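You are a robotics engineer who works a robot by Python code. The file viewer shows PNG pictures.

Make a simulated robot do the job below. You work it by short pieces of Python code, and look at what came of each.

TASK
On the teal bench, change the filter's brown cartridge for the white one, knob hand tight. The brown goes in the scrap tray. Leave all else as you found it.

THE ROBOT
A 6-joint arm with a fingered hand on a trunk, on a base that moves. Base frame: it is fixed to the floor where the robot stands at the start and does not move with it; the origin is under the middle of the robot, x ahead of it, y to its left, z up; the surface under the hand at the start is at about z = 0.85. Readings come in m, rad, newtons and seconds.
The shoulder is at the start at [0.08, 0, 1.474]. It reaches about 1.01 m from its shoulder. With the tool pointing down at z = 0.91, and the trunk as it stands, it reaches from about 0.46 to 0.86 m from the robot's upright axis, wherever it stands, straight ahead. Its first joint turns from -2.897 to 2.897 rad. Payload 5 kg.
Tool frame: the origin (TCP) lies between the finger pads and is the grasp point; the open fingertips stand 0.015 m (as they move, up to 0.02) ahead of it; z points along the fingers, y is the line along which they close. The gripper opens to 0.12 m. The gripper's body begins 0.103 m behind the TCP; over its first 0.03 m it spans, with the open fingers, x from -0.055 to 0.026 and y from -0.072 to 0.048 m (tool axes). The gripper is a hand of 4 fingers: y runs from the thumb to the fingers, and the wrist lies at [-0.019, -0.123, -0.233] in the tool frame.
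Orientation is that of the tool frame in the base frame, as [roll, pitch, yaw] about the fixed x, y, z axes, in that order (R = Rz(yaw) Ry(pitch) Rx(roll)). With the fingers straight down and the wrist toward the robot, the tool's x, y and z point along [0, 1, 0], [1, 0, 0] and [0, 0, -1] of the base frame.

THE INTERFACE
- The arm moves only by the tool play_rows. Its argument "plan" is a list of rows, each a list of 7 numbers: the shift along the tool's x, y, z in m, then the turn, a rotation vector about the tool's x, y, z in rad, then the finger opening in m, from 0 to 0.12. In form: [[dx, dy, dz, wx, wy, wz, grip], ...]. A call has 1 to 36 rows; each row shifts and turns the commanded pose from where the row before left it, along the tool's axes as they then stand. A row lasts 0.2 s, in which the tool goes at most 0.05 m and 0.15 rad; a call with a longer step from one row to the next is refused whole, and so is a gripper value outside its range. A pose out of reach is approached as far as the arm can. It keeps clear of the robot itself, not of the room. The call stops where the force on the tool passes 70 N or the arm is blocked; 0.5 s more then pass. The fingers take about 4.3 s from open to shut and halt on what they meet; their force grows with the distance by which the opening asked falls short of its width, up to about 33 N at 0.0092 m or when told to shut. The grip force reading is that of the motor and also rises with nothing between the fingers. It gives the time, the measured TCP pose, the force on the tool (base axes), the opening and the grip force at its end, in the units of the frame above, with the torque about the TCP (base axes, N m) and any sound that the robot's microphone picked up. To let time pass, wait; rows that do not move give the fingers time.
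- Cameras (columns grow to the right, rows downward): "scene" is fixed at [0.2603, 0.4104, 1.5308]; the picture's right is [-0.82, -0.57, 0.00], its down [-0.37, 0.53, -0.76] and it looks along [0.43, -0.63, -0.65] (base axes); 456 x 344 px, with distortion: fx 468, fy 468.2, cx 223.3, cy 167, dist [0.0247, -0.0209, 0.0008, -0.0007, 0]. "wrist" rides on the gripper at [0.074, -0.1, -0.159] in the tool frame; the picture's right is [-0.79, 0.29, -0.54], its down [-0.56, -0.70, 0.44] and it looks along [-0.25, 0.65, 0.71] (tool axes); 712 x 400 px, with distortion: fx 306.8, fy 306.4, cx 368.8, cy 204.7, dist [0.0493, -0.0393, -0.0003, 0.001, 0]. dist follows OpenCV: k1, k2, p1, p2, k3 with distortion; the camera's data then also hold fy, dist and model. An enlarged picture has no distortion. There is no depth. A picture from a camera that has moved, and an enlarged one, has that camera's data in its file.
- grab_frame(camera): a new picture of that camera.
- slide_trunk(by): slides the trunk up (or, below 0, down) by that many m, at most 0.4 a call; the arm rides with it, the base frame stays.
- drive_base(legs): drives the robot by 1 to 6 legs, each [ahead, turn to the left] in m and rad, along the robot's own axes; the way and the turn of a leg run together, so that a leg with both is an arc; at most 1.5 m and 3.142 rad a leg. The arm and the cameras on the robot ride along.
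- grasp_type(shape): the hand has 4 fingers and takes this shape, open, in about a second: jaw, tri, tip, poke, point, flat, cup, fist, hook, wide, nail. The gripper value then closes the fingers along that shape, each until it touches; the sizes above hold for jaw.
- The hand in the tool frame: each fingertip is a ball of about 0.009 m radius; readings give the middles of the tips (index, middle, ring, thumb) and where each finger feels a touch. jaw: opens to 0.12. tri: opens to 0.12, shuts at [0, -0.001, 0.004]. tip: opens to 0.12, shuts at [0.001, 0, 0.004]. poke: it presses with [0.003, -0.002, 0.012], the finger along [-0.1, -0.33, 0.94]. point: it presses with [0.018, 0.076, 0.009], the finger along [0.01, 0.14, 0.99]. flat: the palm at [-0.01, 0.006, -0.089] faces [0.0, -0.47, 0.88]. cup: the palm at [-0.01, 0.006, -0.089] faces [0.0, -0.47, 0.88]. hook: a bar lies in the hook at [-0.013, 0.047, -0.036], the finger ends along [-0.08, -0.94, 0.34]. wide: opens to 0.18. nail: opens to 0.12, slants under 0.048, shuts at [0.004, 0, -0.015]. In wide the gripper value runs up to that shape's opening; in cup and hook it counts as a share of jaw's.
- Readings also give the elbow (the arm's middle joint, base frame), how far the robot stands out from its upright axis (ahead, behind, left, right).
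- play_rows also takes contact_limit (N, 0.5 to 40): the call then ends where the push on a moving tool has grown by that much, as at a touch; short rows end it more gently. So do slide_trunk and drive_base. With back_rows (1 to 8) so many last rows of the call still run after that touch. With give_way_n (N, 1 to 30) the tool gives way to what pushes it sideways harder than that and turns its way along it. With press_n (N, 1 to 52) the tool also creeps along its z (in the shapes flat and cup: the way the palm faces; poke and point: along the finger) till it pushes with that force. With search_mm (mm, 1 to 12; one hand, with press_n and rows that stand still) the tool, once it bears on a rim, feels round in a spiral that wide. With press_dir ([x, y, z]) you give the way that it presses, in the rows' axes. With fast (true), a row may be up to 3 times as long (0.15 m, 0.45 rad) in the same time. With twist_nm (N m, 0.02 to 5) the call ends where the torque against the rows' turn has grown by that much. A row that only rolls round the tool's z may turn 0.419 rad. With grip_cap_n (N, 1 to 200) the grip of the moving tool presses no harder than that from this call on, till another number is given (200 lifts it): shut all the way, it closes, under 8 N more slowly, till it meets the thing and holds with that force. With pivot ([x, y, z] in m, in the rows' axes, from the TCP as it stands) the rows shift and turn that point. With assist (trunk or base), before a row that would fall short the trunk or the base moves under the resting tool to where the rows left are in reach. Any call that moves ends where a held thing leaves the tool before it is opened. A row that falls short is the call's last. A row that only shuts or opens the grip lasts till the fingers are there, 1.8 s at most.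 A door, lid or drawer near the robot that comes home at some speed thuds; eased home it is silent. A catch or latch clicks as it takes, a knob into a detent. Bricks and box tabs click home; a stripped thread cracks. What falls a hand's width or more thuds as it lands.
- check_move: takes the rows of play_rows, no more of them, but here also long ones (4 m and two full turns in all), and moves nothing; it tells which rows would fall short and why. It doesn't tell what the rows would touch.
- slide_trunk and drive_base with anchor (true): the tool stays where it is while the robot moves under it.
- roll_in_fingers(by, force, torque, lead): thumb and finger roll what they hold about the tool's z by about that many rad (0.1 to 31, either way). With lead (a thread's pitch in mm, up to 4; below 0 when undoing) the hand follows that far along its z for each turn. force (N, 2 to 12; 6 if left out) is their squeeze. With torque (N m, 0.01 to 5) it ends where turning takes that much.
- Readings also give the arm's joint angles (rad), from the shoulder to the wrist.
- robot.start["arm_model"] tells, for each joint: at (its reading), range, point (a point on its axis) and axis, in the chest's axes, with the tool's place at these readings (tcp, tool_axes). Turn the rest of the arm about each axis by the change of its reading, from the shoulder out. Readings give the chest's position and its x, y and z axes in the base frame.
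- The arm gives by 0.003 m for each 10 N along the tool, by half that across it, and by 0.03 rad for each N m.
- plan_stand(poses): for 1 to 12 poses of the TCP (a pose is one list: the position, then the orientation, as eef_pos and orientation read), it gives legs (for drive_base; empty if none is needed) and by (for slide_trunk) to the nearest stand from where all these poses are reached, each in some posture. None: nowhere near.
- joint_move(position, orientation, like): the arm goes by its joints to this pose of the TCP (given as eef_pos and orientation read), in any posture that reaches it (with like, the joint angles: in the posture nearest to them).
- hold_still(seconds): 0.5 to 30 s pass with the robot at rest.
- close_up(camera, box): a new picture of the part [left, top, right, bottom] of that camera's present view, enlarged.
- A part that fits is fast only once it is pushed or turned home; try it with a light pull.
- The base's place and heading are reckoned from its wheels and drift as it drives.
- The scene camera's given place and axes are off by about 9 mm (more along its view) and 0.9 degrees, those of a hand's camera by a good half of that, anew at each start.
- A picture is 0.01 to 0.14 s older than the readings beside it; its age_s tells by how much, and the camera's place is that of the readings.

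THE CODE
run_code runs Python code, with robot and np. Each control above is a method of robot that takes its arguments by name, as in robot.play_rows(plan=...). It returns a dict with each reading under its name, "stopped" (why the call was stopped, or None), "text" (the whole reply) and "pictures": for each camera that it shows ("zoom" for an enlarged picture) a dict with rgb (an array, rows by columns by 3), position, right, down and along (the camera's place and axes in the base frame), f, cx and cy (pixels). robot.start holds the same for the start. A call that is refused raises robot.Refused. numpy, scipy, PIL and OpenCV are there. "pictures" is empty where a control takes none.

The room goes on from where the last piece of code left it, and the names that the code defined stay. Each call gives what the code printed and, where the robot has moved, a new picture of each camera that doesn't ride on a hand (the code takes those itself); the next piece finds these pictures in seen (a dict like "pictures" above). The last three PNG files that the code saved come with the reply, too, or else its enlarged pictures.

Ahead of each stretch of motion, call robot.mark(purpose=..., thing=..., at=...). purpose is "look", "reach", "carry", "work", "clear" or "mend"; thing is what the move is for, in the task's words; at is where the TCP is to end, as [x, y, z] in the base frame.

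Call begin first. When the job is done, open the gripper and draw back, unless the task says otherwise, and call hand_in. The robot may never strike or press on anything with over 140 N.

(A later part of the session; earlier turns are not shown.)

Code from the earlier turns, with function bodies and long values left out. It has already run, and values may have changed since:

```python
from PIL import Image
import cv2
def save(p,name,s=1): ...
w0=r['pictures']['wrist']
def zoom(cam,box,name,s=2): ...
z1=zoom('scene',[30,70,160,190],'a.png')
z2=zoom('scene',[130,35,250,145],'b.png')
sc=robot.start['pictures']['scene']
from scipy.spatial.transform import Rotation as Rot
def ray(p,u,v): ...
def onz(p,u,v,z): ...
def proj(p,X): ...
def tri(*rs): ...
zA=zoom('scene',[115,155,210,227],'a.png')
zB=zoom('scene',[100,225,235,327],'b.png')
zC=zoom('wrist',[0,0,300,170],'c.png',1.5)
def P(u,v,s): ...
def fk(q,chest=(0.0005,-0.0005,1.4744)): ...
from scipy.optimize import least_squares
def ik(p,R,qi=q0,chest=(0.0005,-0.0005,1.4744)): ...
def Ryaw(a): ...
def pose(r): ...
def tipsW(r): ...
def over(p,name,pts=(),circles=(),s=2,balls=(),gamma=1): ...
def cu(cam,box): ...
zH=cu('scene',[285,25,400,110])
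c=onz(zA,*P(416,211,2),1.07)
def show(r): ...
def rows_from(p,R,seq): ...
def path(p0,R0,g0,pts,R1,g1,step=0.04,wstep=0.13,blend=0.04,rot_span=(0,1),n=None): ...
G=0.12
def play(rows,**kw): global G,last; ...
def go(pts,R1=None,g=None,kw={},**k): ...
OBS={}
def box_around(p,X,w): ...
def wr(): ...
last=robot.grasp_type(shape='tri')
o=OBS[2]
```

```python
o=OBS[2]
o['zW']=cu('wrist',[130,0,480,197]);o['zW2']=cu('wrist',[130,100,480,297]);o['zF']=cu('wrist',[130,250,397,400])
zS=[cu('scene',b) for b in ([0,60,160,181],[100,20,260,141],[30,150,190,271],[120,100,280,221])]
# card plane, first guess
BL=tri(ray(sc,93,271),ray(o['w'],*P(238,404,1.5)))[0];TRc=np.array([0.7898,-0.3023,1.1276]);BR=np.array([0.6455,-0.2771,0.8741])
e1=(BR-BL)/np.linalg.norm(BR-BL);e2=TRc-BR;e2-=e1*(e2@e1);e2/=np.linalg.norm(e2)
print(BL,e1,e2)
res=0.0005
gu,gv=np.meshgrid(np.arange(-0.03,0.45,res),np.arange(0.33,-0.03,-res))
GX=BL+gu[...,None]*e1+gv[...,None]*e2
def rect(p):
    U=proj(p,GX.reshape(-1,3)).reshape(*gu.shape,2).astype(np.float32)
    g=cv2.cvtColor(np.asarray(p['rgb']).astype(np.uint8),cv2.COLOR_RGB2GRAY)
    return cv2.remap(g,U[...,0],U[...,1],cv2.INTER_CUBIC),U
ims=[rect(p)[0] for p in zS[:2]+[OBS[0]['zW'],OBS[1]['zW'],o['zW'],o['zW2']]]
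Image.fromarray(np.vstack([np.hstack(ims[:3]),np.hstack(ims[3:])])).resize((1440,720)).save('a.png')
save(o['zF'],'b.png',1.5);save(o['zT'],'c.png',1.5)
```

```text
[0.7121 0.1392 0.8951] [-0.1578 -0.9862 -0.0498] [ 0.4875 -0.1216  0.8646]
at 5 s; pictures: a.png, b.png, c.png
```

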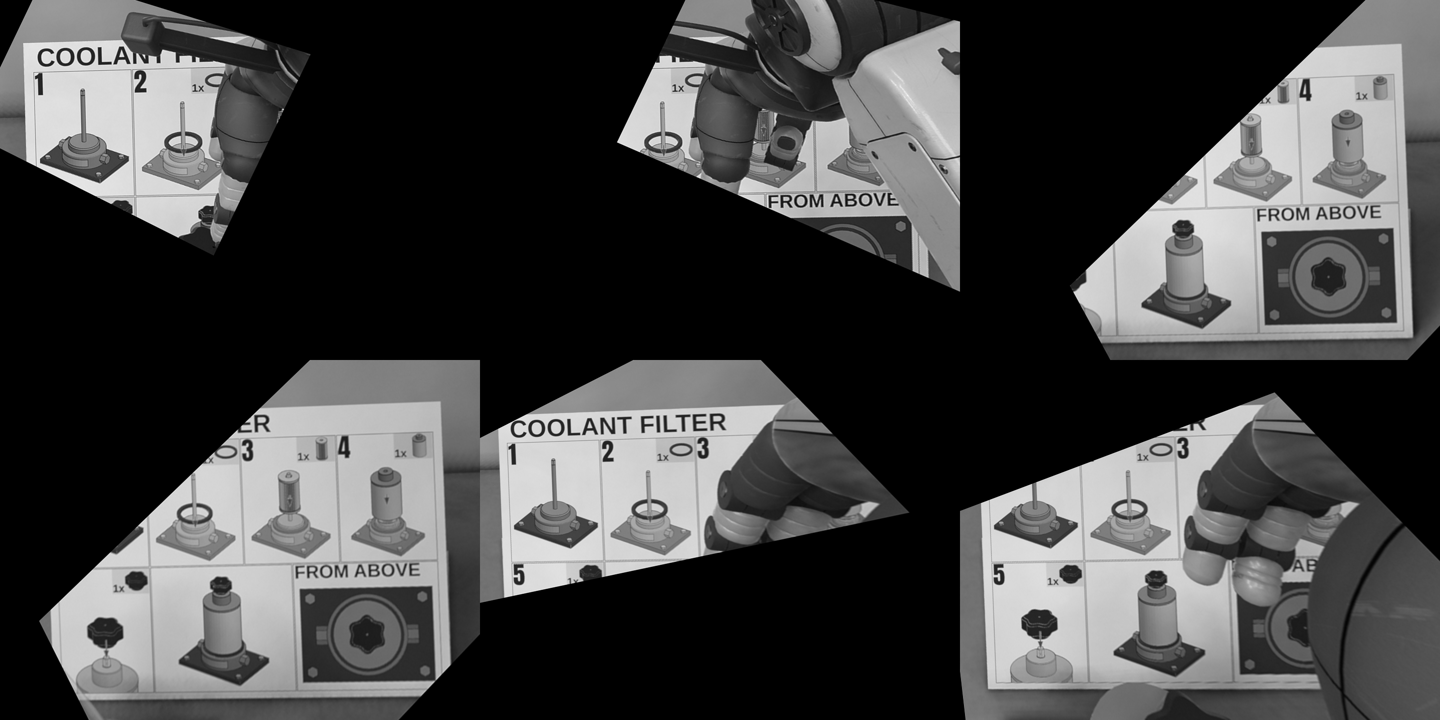

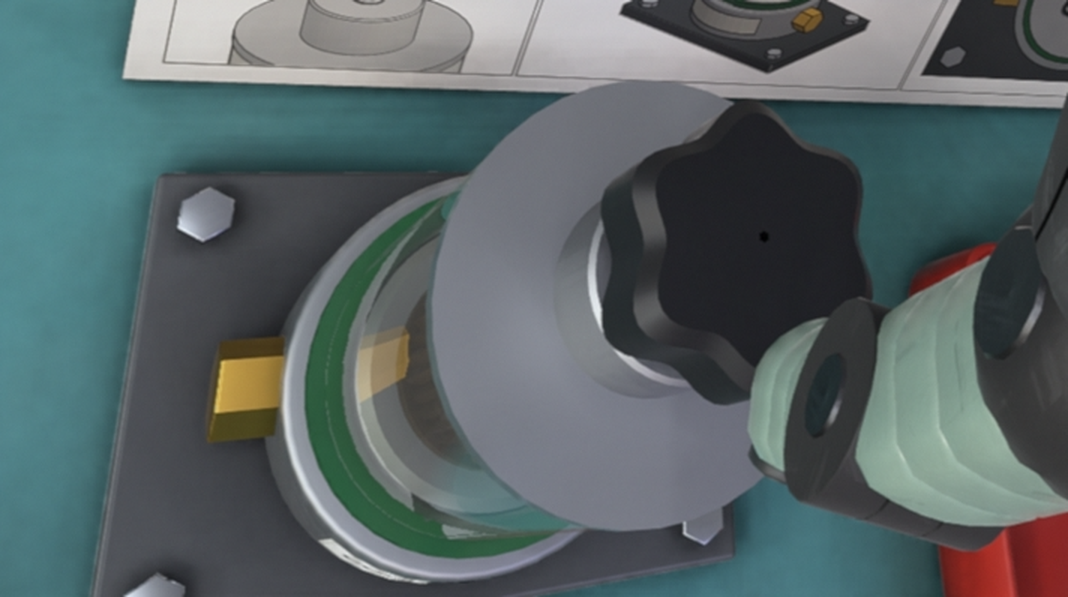

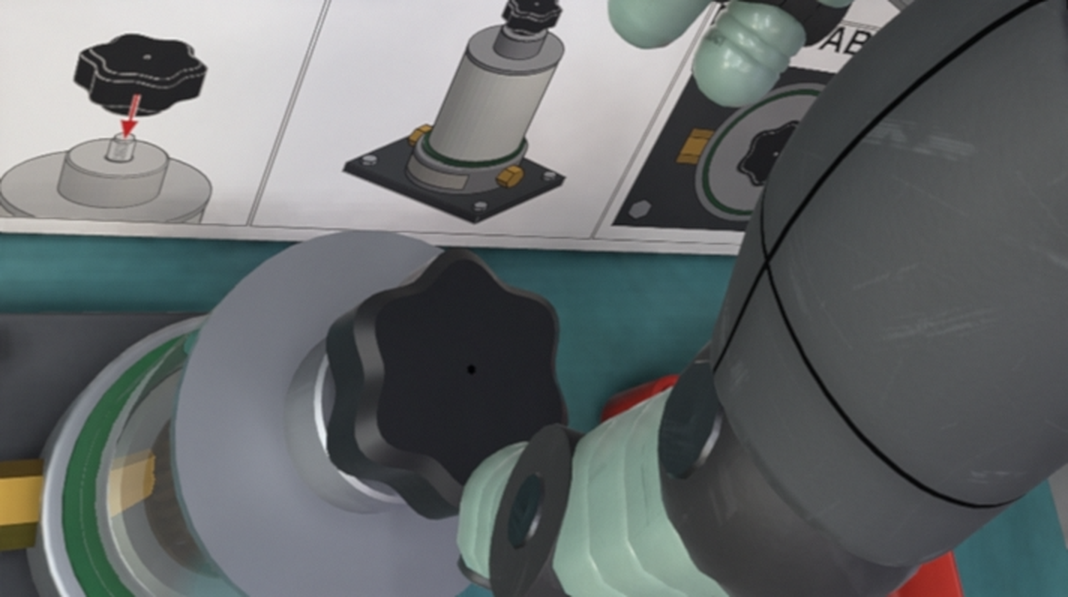

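```python
ref=rect(sc)[0].copy()
def valid(p,U,m=4):
    H,W=p['rgb'].shape[:2];return (U[...,0]>m)&(U[...,0]<W-m)&(U[...,1]>m)&(U[...,1]<H-m)
for p in (z1,z2,zA,zB):
    im,U=rect(p);m=valid(p,U);ref[m]=im[m]
Uref=rect(sc)[1]
mask=np.zeros(sc['rgb'].shape[:2],np.uint8)
cv2.fillPoly(mask,[np.array([(9,111),(207,29),(255,161),(93,271)])],255)
cv2.fillPoly(mask,[np.array([(130,195),(141,168),(177,166),(193,195),(200,270),(133,280)])],0)
mref=cv2.erode(cv2.remap(mask,Uref[...,0],Uref[...,1],cv2.INTER_NEAREST),np.ones((45,45),np.uint8))
FE=cv2.goodFeaturesToTrack(cv2.GaussianBlur(ref,(0,0),2),90,0.03,28,mask=mref,blockSize=15)[:,0].astype(int)
def match(p,pc=None,h=22,sr=45):
    im,U=rect(pc or p);m=valid(p,U);out=[]
    im=cv2.GaussianBlur(im,(0,0),1.2);rf=cv2.GaussianBlur(ref,(0,0),1.0)
    for k,(x,y) in enumerate(FE):
        x0,y0=max(0,x-h-sr),max(0,y-h-sr)
        S=cv2.matchTemplate(im[y0:y+h+sr+1,x0:x+h+sr+1],rf[y-h:y+h+1,x-h:x+h+1],cv2.TM_CCOEFF_NORMED)
        _,mx,_,(a,b)=cv2.minMaxLoc(S)
        if mx<0.88 or a in(0,S.shape[1]-1) or b in (0,S.shape[0]-1):continue
        da=0.5*(S[b,a-1]-S[b,a+1])/(S[b,a-1]-2*S[b,a]+S[b,a+1]);db=0.5*(S[b-1,a]-S[b+1,a])/(S[b-1,a]-2*S[b,a]+S[b+1,a])
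        X,Y=x0+a+h,y0+b+h
        if not m[Y-h:Y+h,X-h:X+h].all():continue
        uv=proj(pc or p,BL+(gu[Y,X]+da*res)*e1+(gv[Y,X]-db*res)*e2)[0]
        out.append((k,uv,(X+da,Y+db)))
    if len(out)<6: return []
    Hm,inl=cv2.findHomography(FE[[q[0] for q in out]].astype(float),np.array([q[2] for q in out]),cv2.RANSAC,2.0)
    return [(k,uv) for (k,uv,_),i in zip(out,inl[:,0]) if i]
ob=[] # (cam, picture, point name, uv, sigma rad, pose id)
for k,(x,y) in enumerate(FE): ob.append(('s',sc,k,Uref[y,x].astype(float),0.0005,None))
for i,ks in [(0,['zW','zC']),(1,['zW','zC']),(2,['zW','zW2'])]:
    for kk in ks:
        M=match(OBS[i][kk]);print(i,kk,len(M))
        for k,uv in M: ob.append(('w',OBS[i][kk],k,uv,0.0007,i))
def add(cam,p,name,u,v,s,i=None,sig=0.0007): ob.append((cam,p,name,np.array(P(u,v,s)),sig,i))
add('s',zB,'nr',789,212,2);add('s',zB,'fl',119,321,2);add('s',zB,'nl',352,554,2);add('s',zB,'fr',550,18,2,sig=0.002);add('s',zA,'knob',416,211.5,2,sig=0.0003)
add('w',zC,'nr',237,503,1.5,0);add('w',zC,'fr',507,400,1.5,0);add('w',OBS[1]['zC'],'fr',516,515,1.5,1)
add('w',OBS[2]['zF'],'fl',207,214,1.5,2);add('w',OBS[2]['zF'],'knob',764,236.5,1.5,2,sig=0.0004);add('w',OBS[2]['zF'],'nr',703,524,1.5,2,sig=0.0015)
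# fingertips (known)
add('s',zH,tuple(tipsW(robot.start)[0]),160,365,2,sig=0.0015);add('s',zH,tuple(tipsW(robot.start)[3]),743,531,2,sig=0.0015)
add('s',OBS[2]['zH'],tuple(tipsW(OBS[2]['r'])[3]),497,420,2,sig=0.002);add('s',OBS[2]['zH'],tuple(tipsW(OBS[2]['r'])[0]),335,77,2,sig=0.002)
add('w',OBS[0]['zT'],tuple(tipsW(robot.start)[0]),238,180,1,0,sig=0.005);add('w',OBS[0]['zT'],tuple(tipsW(robot.start)[1]),335,250,1,0,sig=0.005)
add('w',OBS[2]['zT'],tuple(tipsW(OBS[2]['r'])[0]),649,7,1.5,2,sig=0.005);add('w',OBS[2]['zT'],tuple(tipsW(OBS[2]['r'])[1]),734,66,1.5,2,sig=0.005)
def camR(p):
    M=np.array([p['right'],p['down'],p['along']],float).T;u,_,vt=np.linalg.svd(M);return u@vt
CAL={'s':np.zeros(6),'w':np.zeros(6)}
def cal(p,cam,c=None):
    c=CAL[cam] if c is None else c;M=camR(p);q=dict(p);q['position']=np.array(p['position'])+M@c[:3];M=M@Rot.from_rotvec(c[3:]).as_matrix()
    q['right'],q['down'],q['along']=M.T;return q
from collections import Counter
def BA():
    cnt=Counter((o[2]) for o in {(o[2],o[5]):o for o in ob}.values())
    O=[o for o in ob if isinstance(o[2],tuple) or cnt[o[2]]>1 or o[2] in('nl',)]
    names=list(dict.fromkeys(o[2] for o in O if not isinstance(o[2],tuple)));ix={n:i for i,n in enumerate(names)}
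    ids=sorted({o[5] for o in O if o[5] is not None})
    X0=[]
    for n in names:
        rs=[ray(cal(o[1],o[0]),*o[3]) for o in O if o[2]==n]
        X0.append(tri(*rs)[0] if len(rs)>1 else rs[0][0]+rs[0][1]*(0.87-rs[0][0][2])/rs[0][1][2])
    Ms=np.array([camR(o[1]) for o in O]);Ps=np.array([o[1]['position'] for o in O]);isw=np.array([o[0]=='w' for o in O]).astype(int)
    D=np.array([np.linalg.solve(np.array([o[1]['right'],o[1]['down'],o[1]['along']]).T,ray(o[1],*o[3])[1]) for o in O]);D/=np.linalg.norm(D,axis=1)[:,None]
    sg=np.array([o[4] for o in O]);pi=np.array([ids.index(o[5]) if o[5] is not None else len(ids) for o in O])
    I=np.array([-1 if isinstance(o[2],tuple) else ix[o[2]] for o in O]);FX=np.array([o[2] if isinstance(o[2],tuple) else (0,0,0) for o in O],float)
    ci=[ix[n] for n in names if not isinstance(n,str)];n0=np.cross(e1,e2);nb=15+6*len(ids)
    def f(x,full=False):
        C=x[:12].reshape(2,6);X=x[nb:].reshape(-1,3);E=np.vstack([x[15:nb].reshape(-1,6),np.zeros(6)])
        Y=np.where(I[:,None]>=0,X[I],FX);c=C[isw]+E[pi]
        v=Rot.from_rotvec(-c[:,3:]).apply(np.einsum('nji,nj->ni',Ms,Y-Ps)-c[:,:3]);v/=np.linalg.norm(v,axis=1)[:,None]
        r=(v-D)/sg[:,None]
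        if full:return r
        pl=((X[ci]-BL)@(n0+x[12]*e1+x[13]*e2)-x[14])/0.0002
        B=X[[ix[n] for n in('nr','fr','fl','nl')]]
        ex=np.r_[(B[:,2]-B[:,2].mean())/0.0002,(B[0]+B[2]-B[1]-B[3])/0.0003,(B.mean(0)-X[ix['knob']])[:2]/0.0005]
        return np.r_[r.ravel(),pl,ex,C[0]/[.005,.005,.009,.009,.009,.009],C[1]/[.003,.003,.005,.005,.005,.005],(E[:-1]/[.0003,.0003,.0003,.001,.001,.001]).ravel()]
    s=least_squares(f,np.r_[CAL['s'],CAL['w'],np.zeros(nb-12),np.ravel(X0)],loss='soft_l1',f_scale=2,x_scale=0.001)
    CAL['s'],CAL['w']=s.x[:6],s.x[6:12];X=s.x[nb:].reshape(-1,3);sd=np.sqrt(np.diag(np.linalg.inv(s.jac.T@s.jac)))
    r=np.linalg.norm(f(s.x,True),axis=1);print('rms',np.sqrt((r**2).mean()),CAL,'\nsd',sd[:12]);print(s.x[15:nb].reshape(-1,6))
    print([(o[2] if isinstance(o[2],str) else 'tip',o[0],round(float(e),1)) for o,e in zip(O,r) if isinstance(o[2],(str,tuple))])
    out={n:X[ix[n]] for n in names if isinstance(n,str)}
    for n in out:print(n,out[n],sd[nb:].reshape(-1,3)[ix[n]])
    return out
PTS=BA()
```

```text
0 zW 34
0 zC 18
1 zW 63
1 zC 50
2 zW 36
2 zW2 32
rms 0.3850304709105663 {'s': array([-0.0021,  0.0048, -0.002 , -0.0093,  0.0009, -0.0116]), 'w': array([ 0.0025,  0.0008,  0.0052,  0.0001, -0.0012,  0.0039])} 
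sd [0.0016 0.0017 0.0024 0.0021 0.0018 0.0018 0.0007 0.0007 0.0016 0.0018
 0.0017 0.0017]
[[-0.0001 -0.0002 -0.      0.0009 -0.0004  0.0004]
 [ 0.0001  0.0002  0.0001 -0.0011  0.0003 -0.0007]
 [ 0.0001  0.     -0.      0.0001  0.0001  0.0004]]
[('nr', 's', 0.3), ('fl', 's', 0.7), ('nl', 's', 0.2), ('fr', 's', 0.1), ('knob', 's', 0.4), ('nr', 'w', 0.8), ('fr', 'w', 0.7), ('fr', 'w', 0.8), ('fl', 'w', 0.1), ('knob', 'w', 0.3), ('nr', 'w', 2.6), ('tip', 's', 0.8), ('tip', 's', 0.4), ('tip', 's', 1.6), ('tip', 's', 0.7), ('tip', 'w', 0.6), ('tip', 'w', 0.8), ('tip', 'w', 0.2), ('tip', 'w', 0.2)]
nr [ 0.5623 -0.0087  0.8677] [0.0009 0.0011 0.001 ]
fl [0.6803 0.1168 0.8677] [0.0008 0.0012 0.001 ]
nl [0.5875 0.1332 0.8677] [0.0009 0.0013 0.001 ]
fr [ 0.6551 -0.0251  0.8677] [0.0009 0.001  0.001 ]
knob [0.6216 0.0541 1.0705] [0.0007 0.0011 0.0011]
at 5 s; pictures: none, as the robot has not moved
```

```python
A=PTS['knob'][:2].copy()
def fitc(p,cam,uvs,s,ax=None,z=None,r=None,x0=None):
    q=cal(p,cam);rs=[ray(q,*P(u,v,s)) for u,v in uvs]
    def un(x): return (ax if ax is not None else x[:2]),(z if z is not None else x[2]),(r if r is not None else x[3])
    def f(x):
        c,zz,rr=un(x);return [np.linalg.norm((o+d*(zz-o[2])/d[2])[:2]-c)-rr for o,d in rs]
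    s_=least_squares(f,x0 if x0 is not None else [A[0],A[1],1.0,0.03],x_scale=0.01);c,zz,rr=un(s_.x);return np.r_[c,zz,rr],np.abs(s_.fun).max()
print('flange top',fitc(zA,'s',[(167,480),(230,352),(440,659),(719,440),(660,335),(250,608),(650,572)],2,ax=A))
print('boss base',fitc(zA,'s',[(320,497),(380,543),(440,552),(520,530),(570,480)],2,ax=A))
print('boss top',fitc(zA,'s',[(303,400),(350,441),(430,457),(510,437),(565,390)],2,ax=A))
print('knob lobes top of side',fitc(zA,'s',[(251,255),(360,340),(525,313),(583,200)],2,ax=A))
print('knob lobes bottom',fitc(zA,'s',[(262,335),(368,414),(530,385),(589,280)],2,ax=A))
print('spigot top',fitc(zB,'s',[(300,170),(350,245),(445,270),(540,240),(594,150)],2,ax=A))
print('cart bottom',fitc(zB,'s',[(340,195),(390,240),(445,250),(510,232),(556,180)],2,ax=A))
print('seal outer',fitc(zB,'s',[(262,200),(320,310),(445,351),(580,300),(638,180)],2,ax=A))
print('plate corner',onz(cal(zB,'s'),*P(346,630,2),0.862),onz(cal(zB,'s'),*P(349,656,2),0.85))
C=[((*A,z),r) for z,r in [(1.0705,0.022),(1.067,0.026),(1.051,0.026)]]
over(cal(zA,'s'),'a.png',circles=C);over(cal(OBS[2]['zF'],'w'),'b.png',circles=C,s=1.5);over(cal(OBS[1]['zC'],'w'),'c.png',circles=C,s=1.5,gamma=0.6)
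```

```text
flange top (array([0.6216, 0.0541, 1.0187, 0.0431]), np.float64(0.0008204137219796417))
boss base (array([0.6216, 0.0541, 1.018 , 0.0208]), np.float64(0.00043097091813810995))
boss top (array([0.6216, 0.0541, 0.9585, 0.07  ]), np.float64(0.011602196020719602))
knob lobes top of side (array([0.6216, 0.0541, 1.0671, 0.0253]), np.float64(0.00030461570082016345))
knob lobes bottom (array([0.6216, 0.0541, 1.0519, 0.0253]), np.float64(8.144741894863111e-06))
spigot top (array([0.6216, 0.0541, 0.9125, 0.036 ]), np.float64(0.0009823283970408492))
cart bottom (array([0.6216, 0.0541, 0.9095, 0.0277]), np.float64(0.0005619595489529707))
seal outer (array([0.6216, 0.0541, 0.8962, 0.0468]), np.float64(0.001397267008753679))
plate corner [0.5781 0.1469 0.862 ] [0.5787 0.1468 0.85  ]
at 5 s; pictures: a.png, b.png, c.png
```

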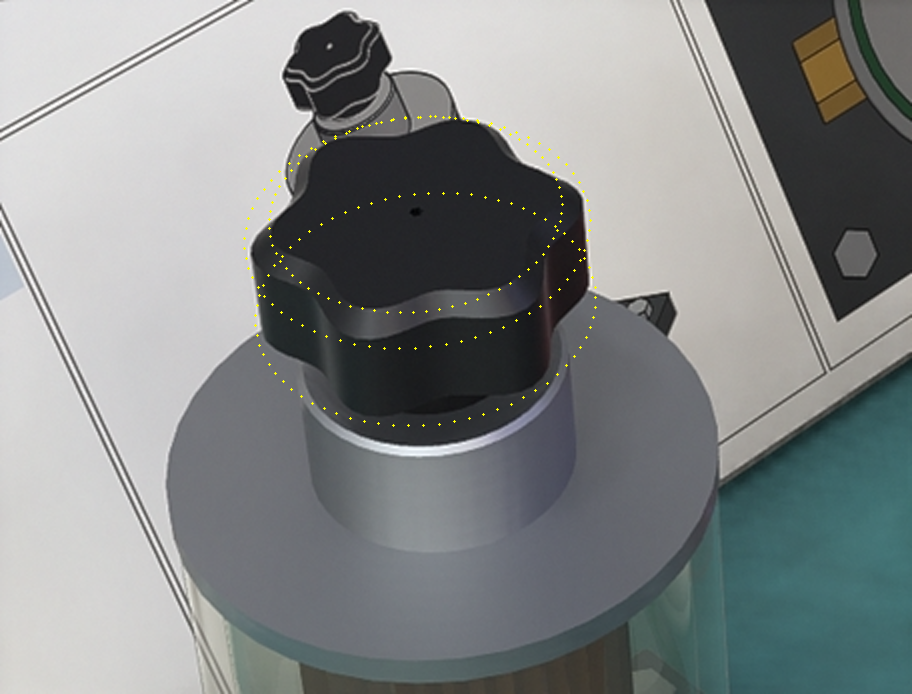

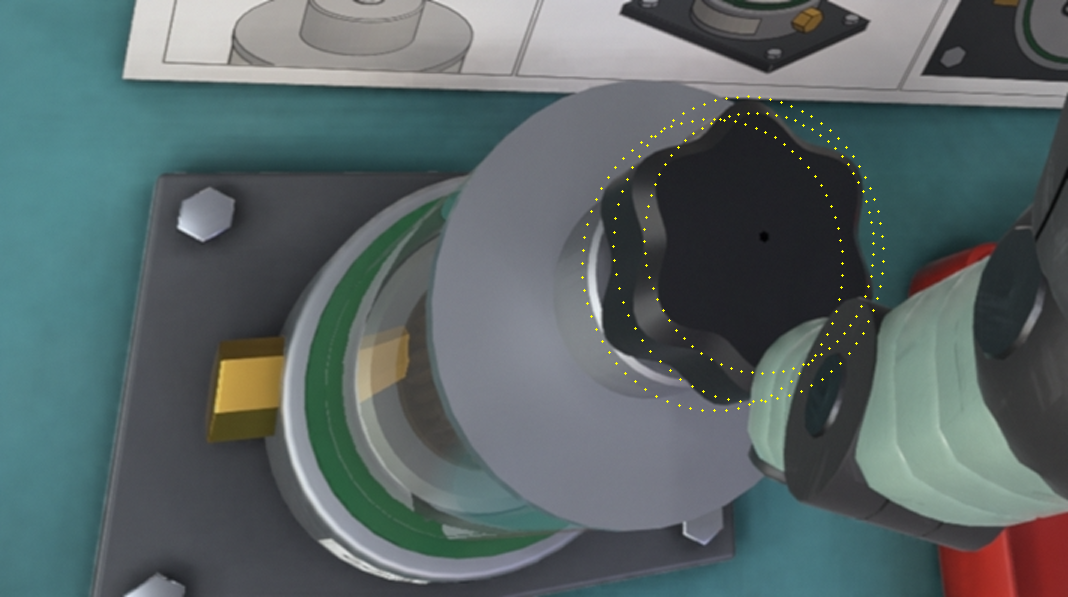

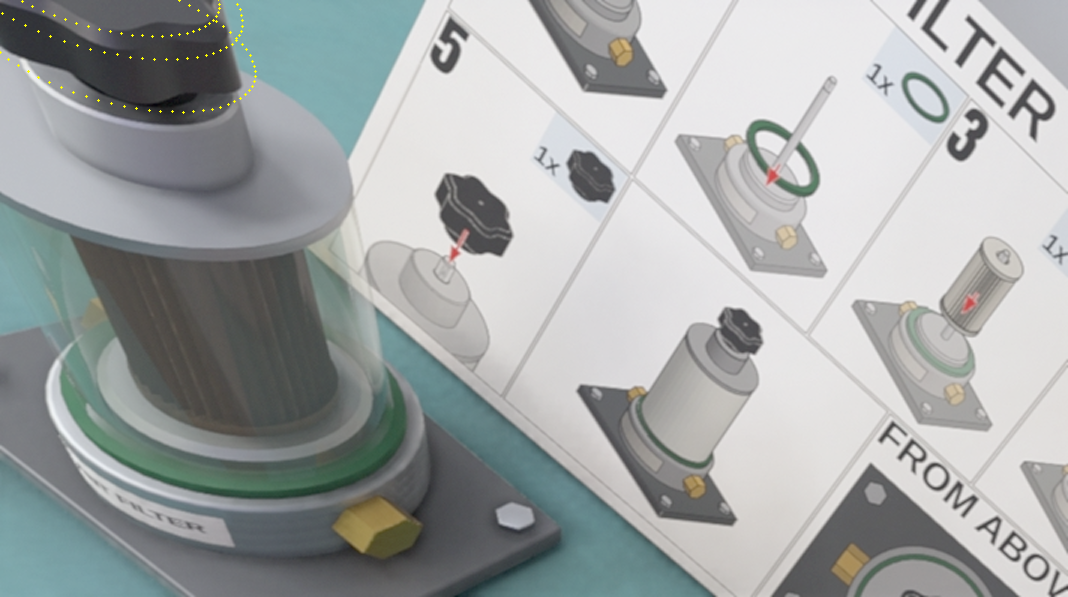

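```python
c=onz(cal(zA,'s'),*P(416,211,2),1.0705);an=[]
for q in [(272,245),(365,307),(510,283),(560,185),(460,122),(335,140)]:
    d=onz(cal(zA,'s'),*P(*q,2),1.0705)-c;an.append(np.degrees(np.arctan2(d[1],d[0]))%60)
print(an,np.mean(an))
go([[*A,1.09],[*A,1.0635]],Ryaw(np.radians(-39)),0.068,step=0.015)
print(last['fingertips'],last['robot x, y, heading'],last['chest position']);print(last['text'])
def snap(i,Xs,Xw=None,ws=100,ww=260):
    o=OBS[i]=dict(r=last,w=wr());Xw=Xs if Xw is None else Xw
    o['zH']=cu('scene',box_around(cal(sc,'s'),np.array(Xs),ws));o['zT']=cu('wrist',box_around(cal(o['w'],'w'),np.array(Xw),ww));return o
o=snap(3,[*A,1.06]);o['zW']=cu('wrist',[110,0,460,197])
over(cal(o['zH'],'s'),'a.png',balls=[(t,0.009) for t in tipsW(last)])
over(cal(o['zT'],'w'),'b.png',balls=[(t,0.009) for t in tipsW(last)],pts=[PTS['knob']],s=1.5)
```

```text
[np.float64(55.52877301282419), np.float64(50.82774813371283), np.float64(49.65390095889575), np.float64(50.96375322450851), np.float64(52.16152205303176), np.float64(46.205143715185024)] 50.89014018302635
t 6.9 stop: None p [0.6195 0.0524 1.0642] yaw -38.8 z [ 0.0069 -0.0004 -1.    ] F [0.3, -0.5, 0.1] T [-0.01, -0.01, -0.01] gap 0.0682 gf 0.1
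    {"joints allow a turn about the tool's z of": [0.698, -2.443]}
[[0.0124, 0.0428, 0.0048], [-0.0111, 0.0427, 0.0054], [-0.0325, -0.0082, -0.0648], [-0.0005, -0.0433, 0.0042]] [-0.0027, -0.0013, 0.001] [0.001, 0.0003, 1.5543]
t: 6.9
eef_pos: [0.6195, 0.0524, 1.0642]
orientation: [3.136, -0.004, 0.893]
ft_force: [0.3, -0.5, 0.1]
wrist_torque: [-0.01, -0.01, -0.01]
finger_gap: 0.0682
grasp_force: 0.1
shape: tri
fingertips: [[0.0124, 0.0428, 0.0048], [-0.0111, 0.0427, 0.0054], [-0.0325, -0.0082, -0.0648], [-0.0005, -0.0433, 0.0042]]
joint angles: [-0.26, 0.227, 0.0, 1.85, -0.511, -1.642, 0.789]
elbow: [0.2042, 0.0347, 1.1679]
joints allow a turn about the tool's z of: [0.698, -2.443]
trunk travel left (down, up): [-0.833, 0.007]
robot x, y, heading: [-0.0027, -0.0013, 0.001]
stands out: [0.688, 0.296, 0.338, 0.338]
chest position: [0.001, 0.0003, 1.5543]
chest axes: [[1.0, 0.0, -0.0001], [0.0, 1.0, -0.0001], [0.0001, 0.0001, 1.0]]
at 7 s; pictures: scene, a.png, b.png
```

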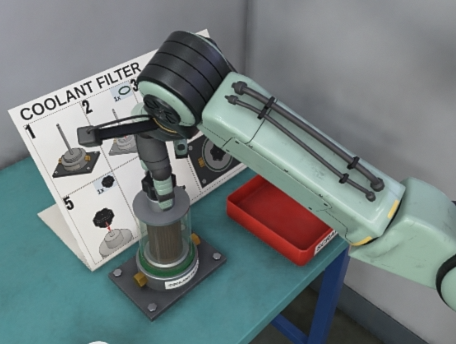

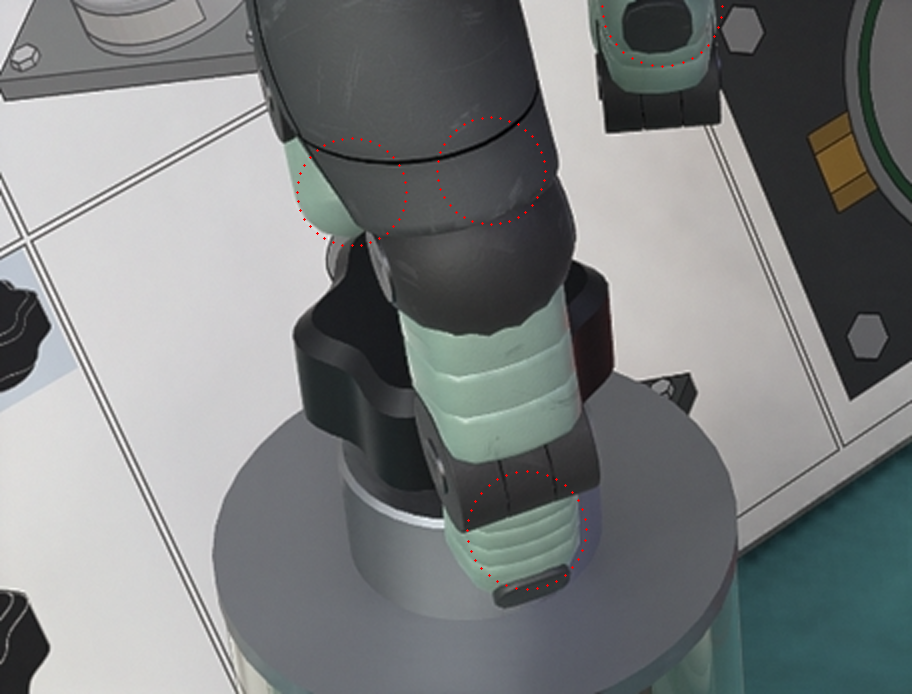

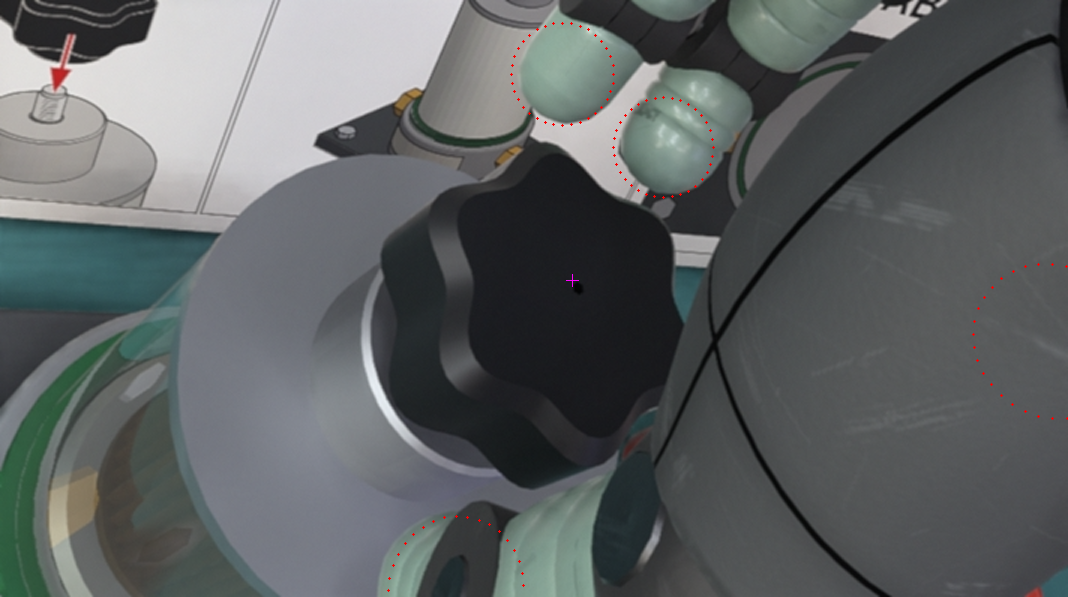

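```python
def addcard(i,ks):
    for kk in ks:
        M=match(OBS[i][kk]);print(i,kk,len(M))
        for k,uv in M: ob.append(('w',OBS[i][kk],k,uv,0.0007,i))
addcard(3,['zW']);add('w',OBS[3]['zT'],'knob',577.5,287.5,1.5,3,sig=0.0004)
PTS=BA();A=PTS['knob'][:2].copy()
CMD=list(pose(last))
def play(rows,**kw):
    global last,G,CMD
    last=robot.play_rows(plan=rows,**kw);G=rows[-1][6]
    p,R=CMD
    for r in rows: p=p+R@np.array(r[:3]);R=R@Rot.from_rotvec(r[3:6]).as_matrix()
    CMD=[p,R]
    if last['stopped'] or any(k in kw for k in('press_n','give_way_n')): CMD=list(pose(last))
    show(last);return last
def seqplay(seq,**kw): return play(rows_from(*CMD,seq),**kw)
def go(pts,R1=None,g=None,kw={},**k):
    p,R=CMD
    return seqplay(path(p,R,G,pts,R if R1 is None else R1,G if g is None else g,**k),**kw)
Y=lambda d:Ryaw(np.radians(d))
V=lambda *a:np.array(a,float)
seqplay([(V(*A,1.064),Y(-39),0.06),(V(*A,1.064),Y(-39),0.03)])
print(last['text'])
```

```text
3 zW 34
rms 0.38143864597793 {'s': array([-0.0021,  0.0047, -0.0018, -0.0093,  0.0011, -0.0122]), 'w': array([ 0.0022,  0.0006,  0.005 ,  0.0005, -0.0013,  0.0032])} 
sd [0.0015 0.0015 0.0024 0.0019 0.0017 0.0017 0.0007 0.0007 0.0016 0.0018
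 0.0015 0.0016]
[[-0.0001 -0.0002 -0.0001  0.0009 -0.0004  0.0005]
 [ 0.0001  0.0002  0.0001 -0.0013  0.0003 -0.0006]
 [ 0.0003  0.0003 -0.0001 -0.0009  0.0006  0.0004]
 [-0.0002 -0.0003  0.      0.0013 -0.0006 -0.0002]]
[('nr', 's', 0.3), ('fl', 's', 0.6), ('nl', 's', 0.2), ('fr', 's', 0.1), ('knob', 's', 0.5), ('nr', 'w', 0.8), ('fr', 'w', 0.7), ('fr', 'w', 0.8), ('fl', 'w', 0.2), ('knob', 'w', 0.4), ('nr', 'w', 2.7), ('tip', 's', 0.9), ('tip', 's', 0.4), ('tip', 's', 1.5), ('tip', 's', 0.7), ('tip', 'w', 0.3), ('tip', 'w', 0.5), ('tip', 'w', 0.1), ('tip', 'w', 0.4), ('knob', 'w', 0.1)]
nr [ 0.5619 -0.0086  0.8682] [0.0009 0.0011 0.001 ]
fl [0.6797 0.1168 0.8681] [0.0008 0.0011 0.001 ]
nl [0.587  0.1332 0.8682] [0.0009 0.0013 0.001 ]
fr [ 0.6546 -0.025   0.8682] [0.0008 0.001  0.001 ]
knob [0.6213 0.0542 1.0707] [0.0007 0.0011 0.0011]
t 8.8 stop: None p [0.621  0.0551 1.0637] yaw -39.3 z [-0.0028  0.0023 -1.    ] F [0.4, 0.6, 0.3] T [0.0, 0.02, -0.06] gap 0.0376 gf 30.7
    {'touch': [[0.0098, 0.0217, 0.0031], [-0.0094, 0.0223, 0.0033], None, [-0.0015, -0.0238, 0.0023]], "joints allow a turn about the tool's z of": [0.698, -2.443]}
t: 8.8
eef_pos: [0.621, 0.0551, 1.0637]
orientation: [-3.138, 0.0, 0.885]
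ft_force: [0.4, 0.6, 0.3]
wrist_torque: [0.0, 0.02, -0.06]
finger_gap: 0.0376
grasp_force: 30.7
shape: tri
fingertips: [[0.0116, 0.0268, 0.0044], [-0.0117, 0.0279, 0.0038], [-0.0331, -0.0083, -0.0739], [0.0015, -0.0297, 0.0039]]
touch: [[0.0098, 0.0217, 0.0031], [-0.0094, 0.0223, 0.0033], -, [-0.0015, -0.0238, 0.0023]]
joint angles: [-0.264, 0.239, 0.0, 1.836, -0.511, -1.651, 0.796]
elbow: [0.2096, 0.0349, 1.1661]
joints allow a turn about the tool's z of: [0.698, -2.443]
trunk travel left (down, up): [-0.833, 0.007]
robot x, y, heading: [-0.0027, -0.0013, 0.001]
stands out: [0.683, 0.296, 0.338, 0.338]
chest position: [0.001, 0.0003, 1.5543]
chest axes: [[1.0, 0.0001, -0.0001], [-0.0001, 1.0, -0.0001], [0.0001, 0.0001, 1.0]]
at 9 s; pictures: scene
```

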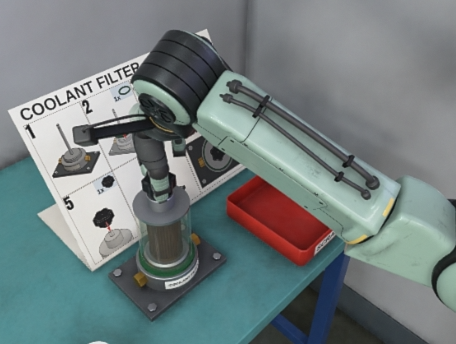

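```python
robot.mark(purpose='work',thing='filter knob (unscrew)',at=[*A,1.065])
def turn(y0,y1,z0,z1,g,n=8,ax=None):
    ax=A if ax is None else ax
    v=np.minimum(1,np.minimum(np.arange(1,n+1),np.arange(n,0,-1))/2.);u=np.cumsum(v)/v.sum()
    return [(V(*ax,z0+(z1-z0)*t),Y(y0+(y1-y0)*t),g) for t in u]
s=turn(-39,81,1.064,1.0647,0.028,n=10)
print(robot.check_move(plan=rows_from(*CMD,s))['text'])
seqplay(s,twist_nm=2.5)
o=snap(4,[*A,1.06]);print(last['fingertips'])
over(cal(o['zH'],'s'),'a.png',pts=[PTS['knob']])
over(cal(o['zT'],'w'),'b.png',pts=[PTS['knob']],s=1.5)
save(o['w'],'c.png',1.5)
```

```text
every row is in reach
fingertips at the last pose, as now bent (base frame): [[0.616, 0.083, 1.06], [0.637, 0.08, 1.06], [0.653, 0.041, 1.138], [0.616, 0.025, 1.061]]
t 11.2 stop: None p [0.6202 0.0527 1.0651] yaw 80.6 z [ 0.0011  0.0002 -1.    ] F [-4.9, -2.2, 0.7] T [-0.1, 0.03, -0.05] gap 0.0365 gf 29.7
    {'touch': [[0.0102, 0.0203, 0.0037], [-0.0099, 0.0222, 0.0039], None, [-0.0006, -0.0239, 0.0024]], "joints allow a turn about the tool's z of": [2.793, -0.349]}
[[0.0117, 0.0272, 0.0034], [-0.0117, 0.0279, 0.0038], [-0.0331, -0.005, -0.0777], [0.0015, -0.0297, 0.0039]]
at 11 s; pictures: scene, a.png, b.png, c.png
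```

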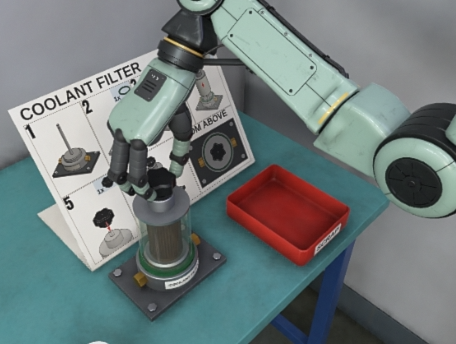

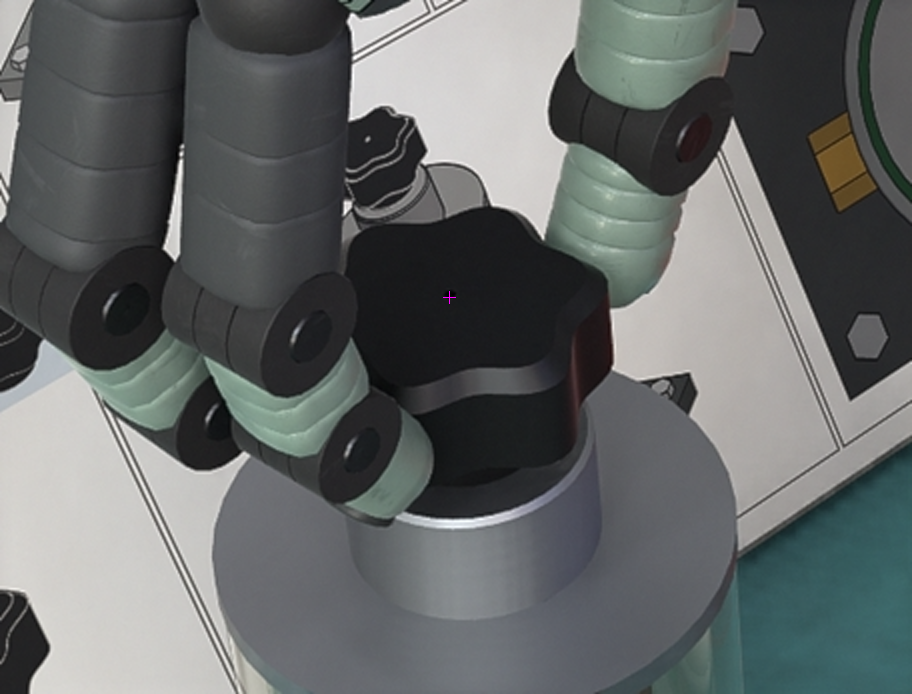

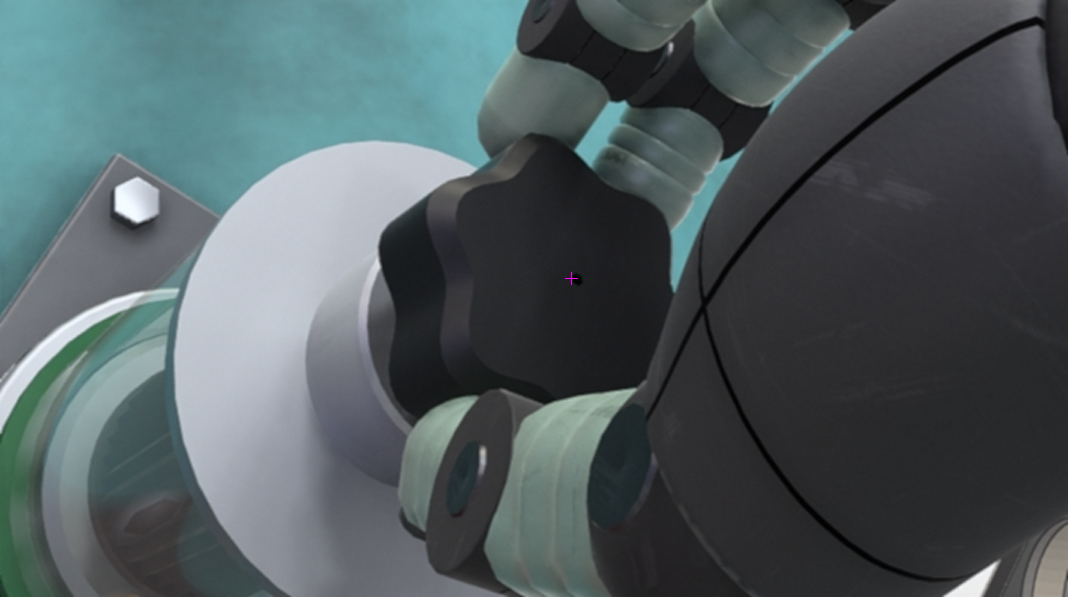

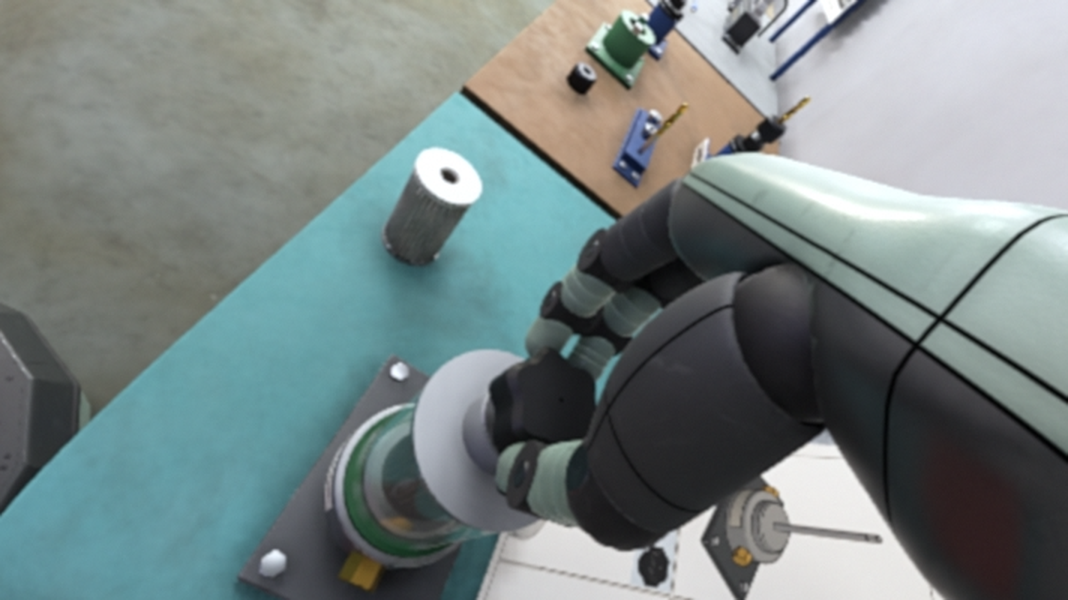

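```python
o['zN']=cu('wrist',[200,85,380,186]);o['zF']=cu('wrist',[140,225,450,400]);o['zW']=cu('wrist',[330,250,600,400])
def dot(p,X,rad=14):
    u=proj(p,X)[0];g=np.asarray(p['rgb']).astype(float).mean(2);g=cv2.GaussianBlur(g,(0,0),1.2)
    x,y=int(u[0]),int(u[1]);W=g[y-rad:y+rad+1,x-rad:x+rad+1];d=np.median(W)-W;d=np.clip(d-0.4*d.max(),0,None)
    yy,xx=np.mgrid[y-rad:y+rad+1,x-rad:x+rad+1];return np.array([(d*xx).sum(),(d*yy).sum()])/d.sum()
def knobz(p,zg):
    q=cal(p,'s');u=dot(q,V(*A,zg));return tri(ray(q,*u),(V(*A,0),V(0,0,1)))
print(knobz(zA,1.0707),knobz(o['zH'],1.0707))
save(o['zN'],'a.png',1.5);save(o['zF'],'b.png',1.5)
addcard(4,['zW'])
```

```text
(array([0.6213, 0.0542, 1.0708]), [4.055860530190001e-06, 4.0558605300732355e-06]) (array([0.6212, 0.0542, 1.0713]), [3.145769543814727e-05, 3.1457695438154336e-05])
4 zW 6
at 11 s; pictures: a.png, b.png
```

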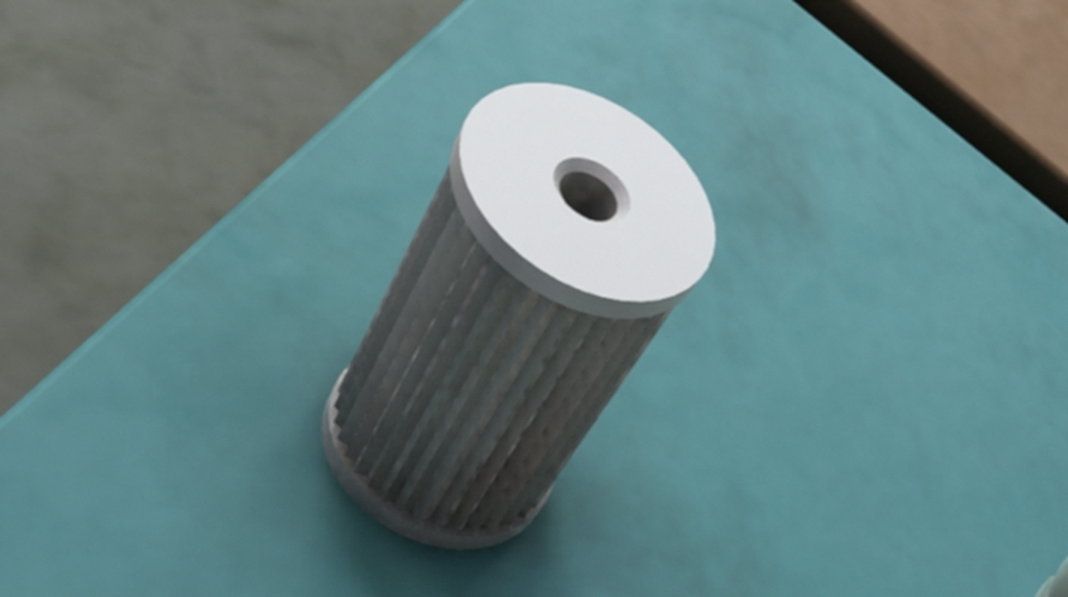

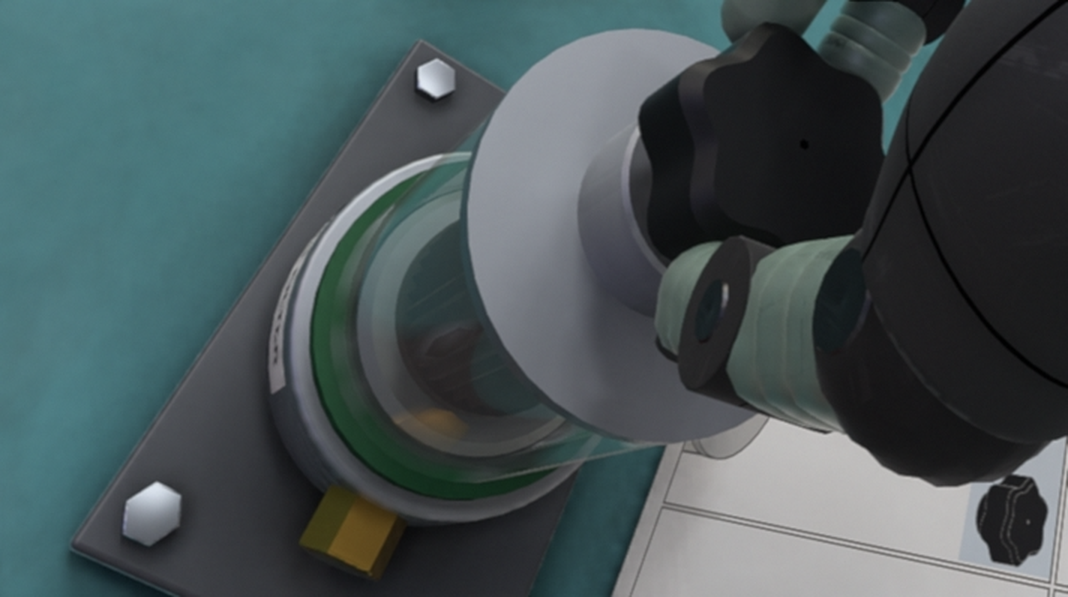

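```python
add('w',o['zF'],'nl',436,78,1.5,4);add('w',o['zF'],'nr',152,514,1.5,4)
add('w',o['zF'],'knob4',804,144,1.5,4,sig=0.0004);ob.append(('s',o['zH'],'knob4',dot(cal(o['zH'],'s'),V(*A,1.0713)),0.0003,None))
PTS=BA();A=PTS['knob'][:2].copy()
print('white top',fitc(o['zN'],'w',[(459,140),(480,101),(540,83),(620,106),(690,174),(715,240),(690,288),(640,302),(560,283),(490,222)],1.5,r=0.028,x0=[0.55,0.28,0.95,0.028]))
print('white bot',fitc(o['zN'],'w',[(321,435),(345,493),(400,535),(460,549),(520,534)],1.5,z=0.851,x0=[0.55,0.28,0.95,0.028]))
cK=V(-0.0005,0.0006,0)
def turn(y0,y1,z0,z1,g,n=8):
    v=np.minimum(1,np.minimum(np.arange(1,n+1),np.arange(n,0,-1))/2.);u=np.cumsum(v)/v.sum()
    return [(V(*A,z0+(z1-z0)*t)-Y(y0+(y1-y0)*t)@cK,Y(y0+(y1-y0)*t),g) for t in u]
K0=knobz(zA,1.0707)[0][2];kz=knobz(o['zH'],1.0712)[0][2];nst=1
KB=box_around(cal(sc,'s'),V(*A,1.065),80)
def undo():
    global kz,nst
    z=kz-0.0068
    seqplay([(CMD[0],CMD[1],0.06)]+turn(81,-39,CMD[0][2],z,0.06,n=8))
    seqplay([(CMD[0],CMD[1],0.03)])
    seqplay(turn(-39,81,z,z+0.0018,0.03,n=8)+turn(81,81,z+0.0018,z+0.0018,0.03,n=2),twist_nm=1.5)
    p=cu('scene',KB);k=knobz(p,kz+0.0008)[0][2];nst+=1;print('stroke',nst,'rise',round(k-kz,5),'total',round(k-K0,5));d=k-kz;kz=k;save(p,'a.png',2);return d
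undo()
```

```text
rms 0.3884437593477831 {'s': array([-0.0017,  0.0054, -0.0006, -0.0083,  0.0003, -0.0109]), 'w': array([ 0.0021,  0.0008,  0.0057,  0.0019, -0.0011,  0.0045])} 
sd [0.0011 0.0014 0.0011 0.0016 0.0013 0.0012 0.0005 0.0005 0.0006 0.0014
 0.0012 0.0011]
[[-0.0001 -0.0002 -0.0001  0.0009 -0.0002  0.0002]
 [ 0.      0.0003  0.0001 -0.0014  0.0004 -0.0011]
 [ 0.0005  0.0002 -0.0002 -0.0008  0.0007  0.0004]
 [-0.0001 -0.0005 -0.      0.0016 -0.0004 -0.0001]
 [-0.0002  0.0001  0.0003 -0.0001 -0.0006  0.0006]]
[('nr', 's', 0.3), ('fl', 's', 0.7), ('nl', 's', 0.6), ('fr', 's', 0.1), ('knob', 's', 0.7), ('nr', 'w', 1.2), ('fr', 'w', 1.0), ('fr', 'w', 0.5), ('fl', 'w', 0.6), ('knob', 'w', 0.4), ('nr', 'w', 2.3), ('tip', 's', 1.0), ('tip', 's', 0.4), ('tip', 's', 1.4), ('tip', 's', 0.8), ('tip', 'w', 0.3), ('tip', 'w', 0.4), ('tip', 'w', 0.3), ('tip', 'w', 0.3), ('knob', 'w', 0.1), ('nl', 'w', 0.6), ('nr', 'w', 0.4), ('knob4', 'w', 0.0), ('knob4', 's', 0.1)]
nr [ 0.5623 -0.0089  0.8686] [0.0004 0.0004 0.0008]
fl [0.6802 0.1165 0.8686] [0.0005 0.0005 0.0009]
nl [0.5873 0.1331 0.8686] [0.0005 0.0005 0.0008]
fr [ 0.6553 -0.0253  0.8686] [0.0005 0.0004 0.0008]
knob [0.6216 0.0539 1.0706] [0.0003 0.0004 0.0008]
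knob4 [0.6214 0.054  1.0714] [0.0003 0.0003 0.0007]
white top (array([0.5527, 0.2699, 0.9522, 0.028 ]), np.float64(0.0008286141784897318))
white bot (array([0.5527, 0.2713, 0.851 , 0.0285]), np.float64(0.0002533335754114491))
t 15.3 stop: None p [0.6228 0.0549 1.0645] yaw -39.4 z [ 0.0033 -0.0001 -1.    ] F [-0.8, 0.5, 0.0] T [0.01, 0.02, -0.03] gap 0.0602 gf 0.1
    {"joints allow a turn about the tool's z of": [0.698, -2.443]}
t 16.8 stop: None p [0.6228 0.0549 1.0643] yaw -38.9 z [-0.0005 -0.0047 -1.    ] F [1.1, 0.7, -0.4] T [0.01, 0.01, -0.06] gap 0.0357 gf 20.0
    {'mean force': [0.55, 0.22, 0.01], 'touch': [[0.0085, 0.0217, 0.0039], [-0.0093, 0.0233, 0.0054], None, [-0.0006, -0.0226, 0.0026]], "joints allow a turn about the tool's z of": [0.698, -2.443]}
t 19.0 stop: None p [0.6182 0.0534 1.0643] yaw 80.6 z [-0.0054 -0.0017 -1.    ] F [-5.0, 0.0, 0.2] T [0.02, 0.01, -0.07] gap 0.0367 gf 23.8
    {'mean force': [-5.29, -0.42, -0.18], 'touch': [[0.0086, 0.021, 0.0044], [-0.0098, 0.0218, 0.0049], None, [-0.0004, -0.0239, 0.003]], "joints allow a turn about the tool's z of": [2.793, -0.349]}
stroke 2 rise 0.00046 total 0.00097
at 19 s; pictures: scene, a.png
```

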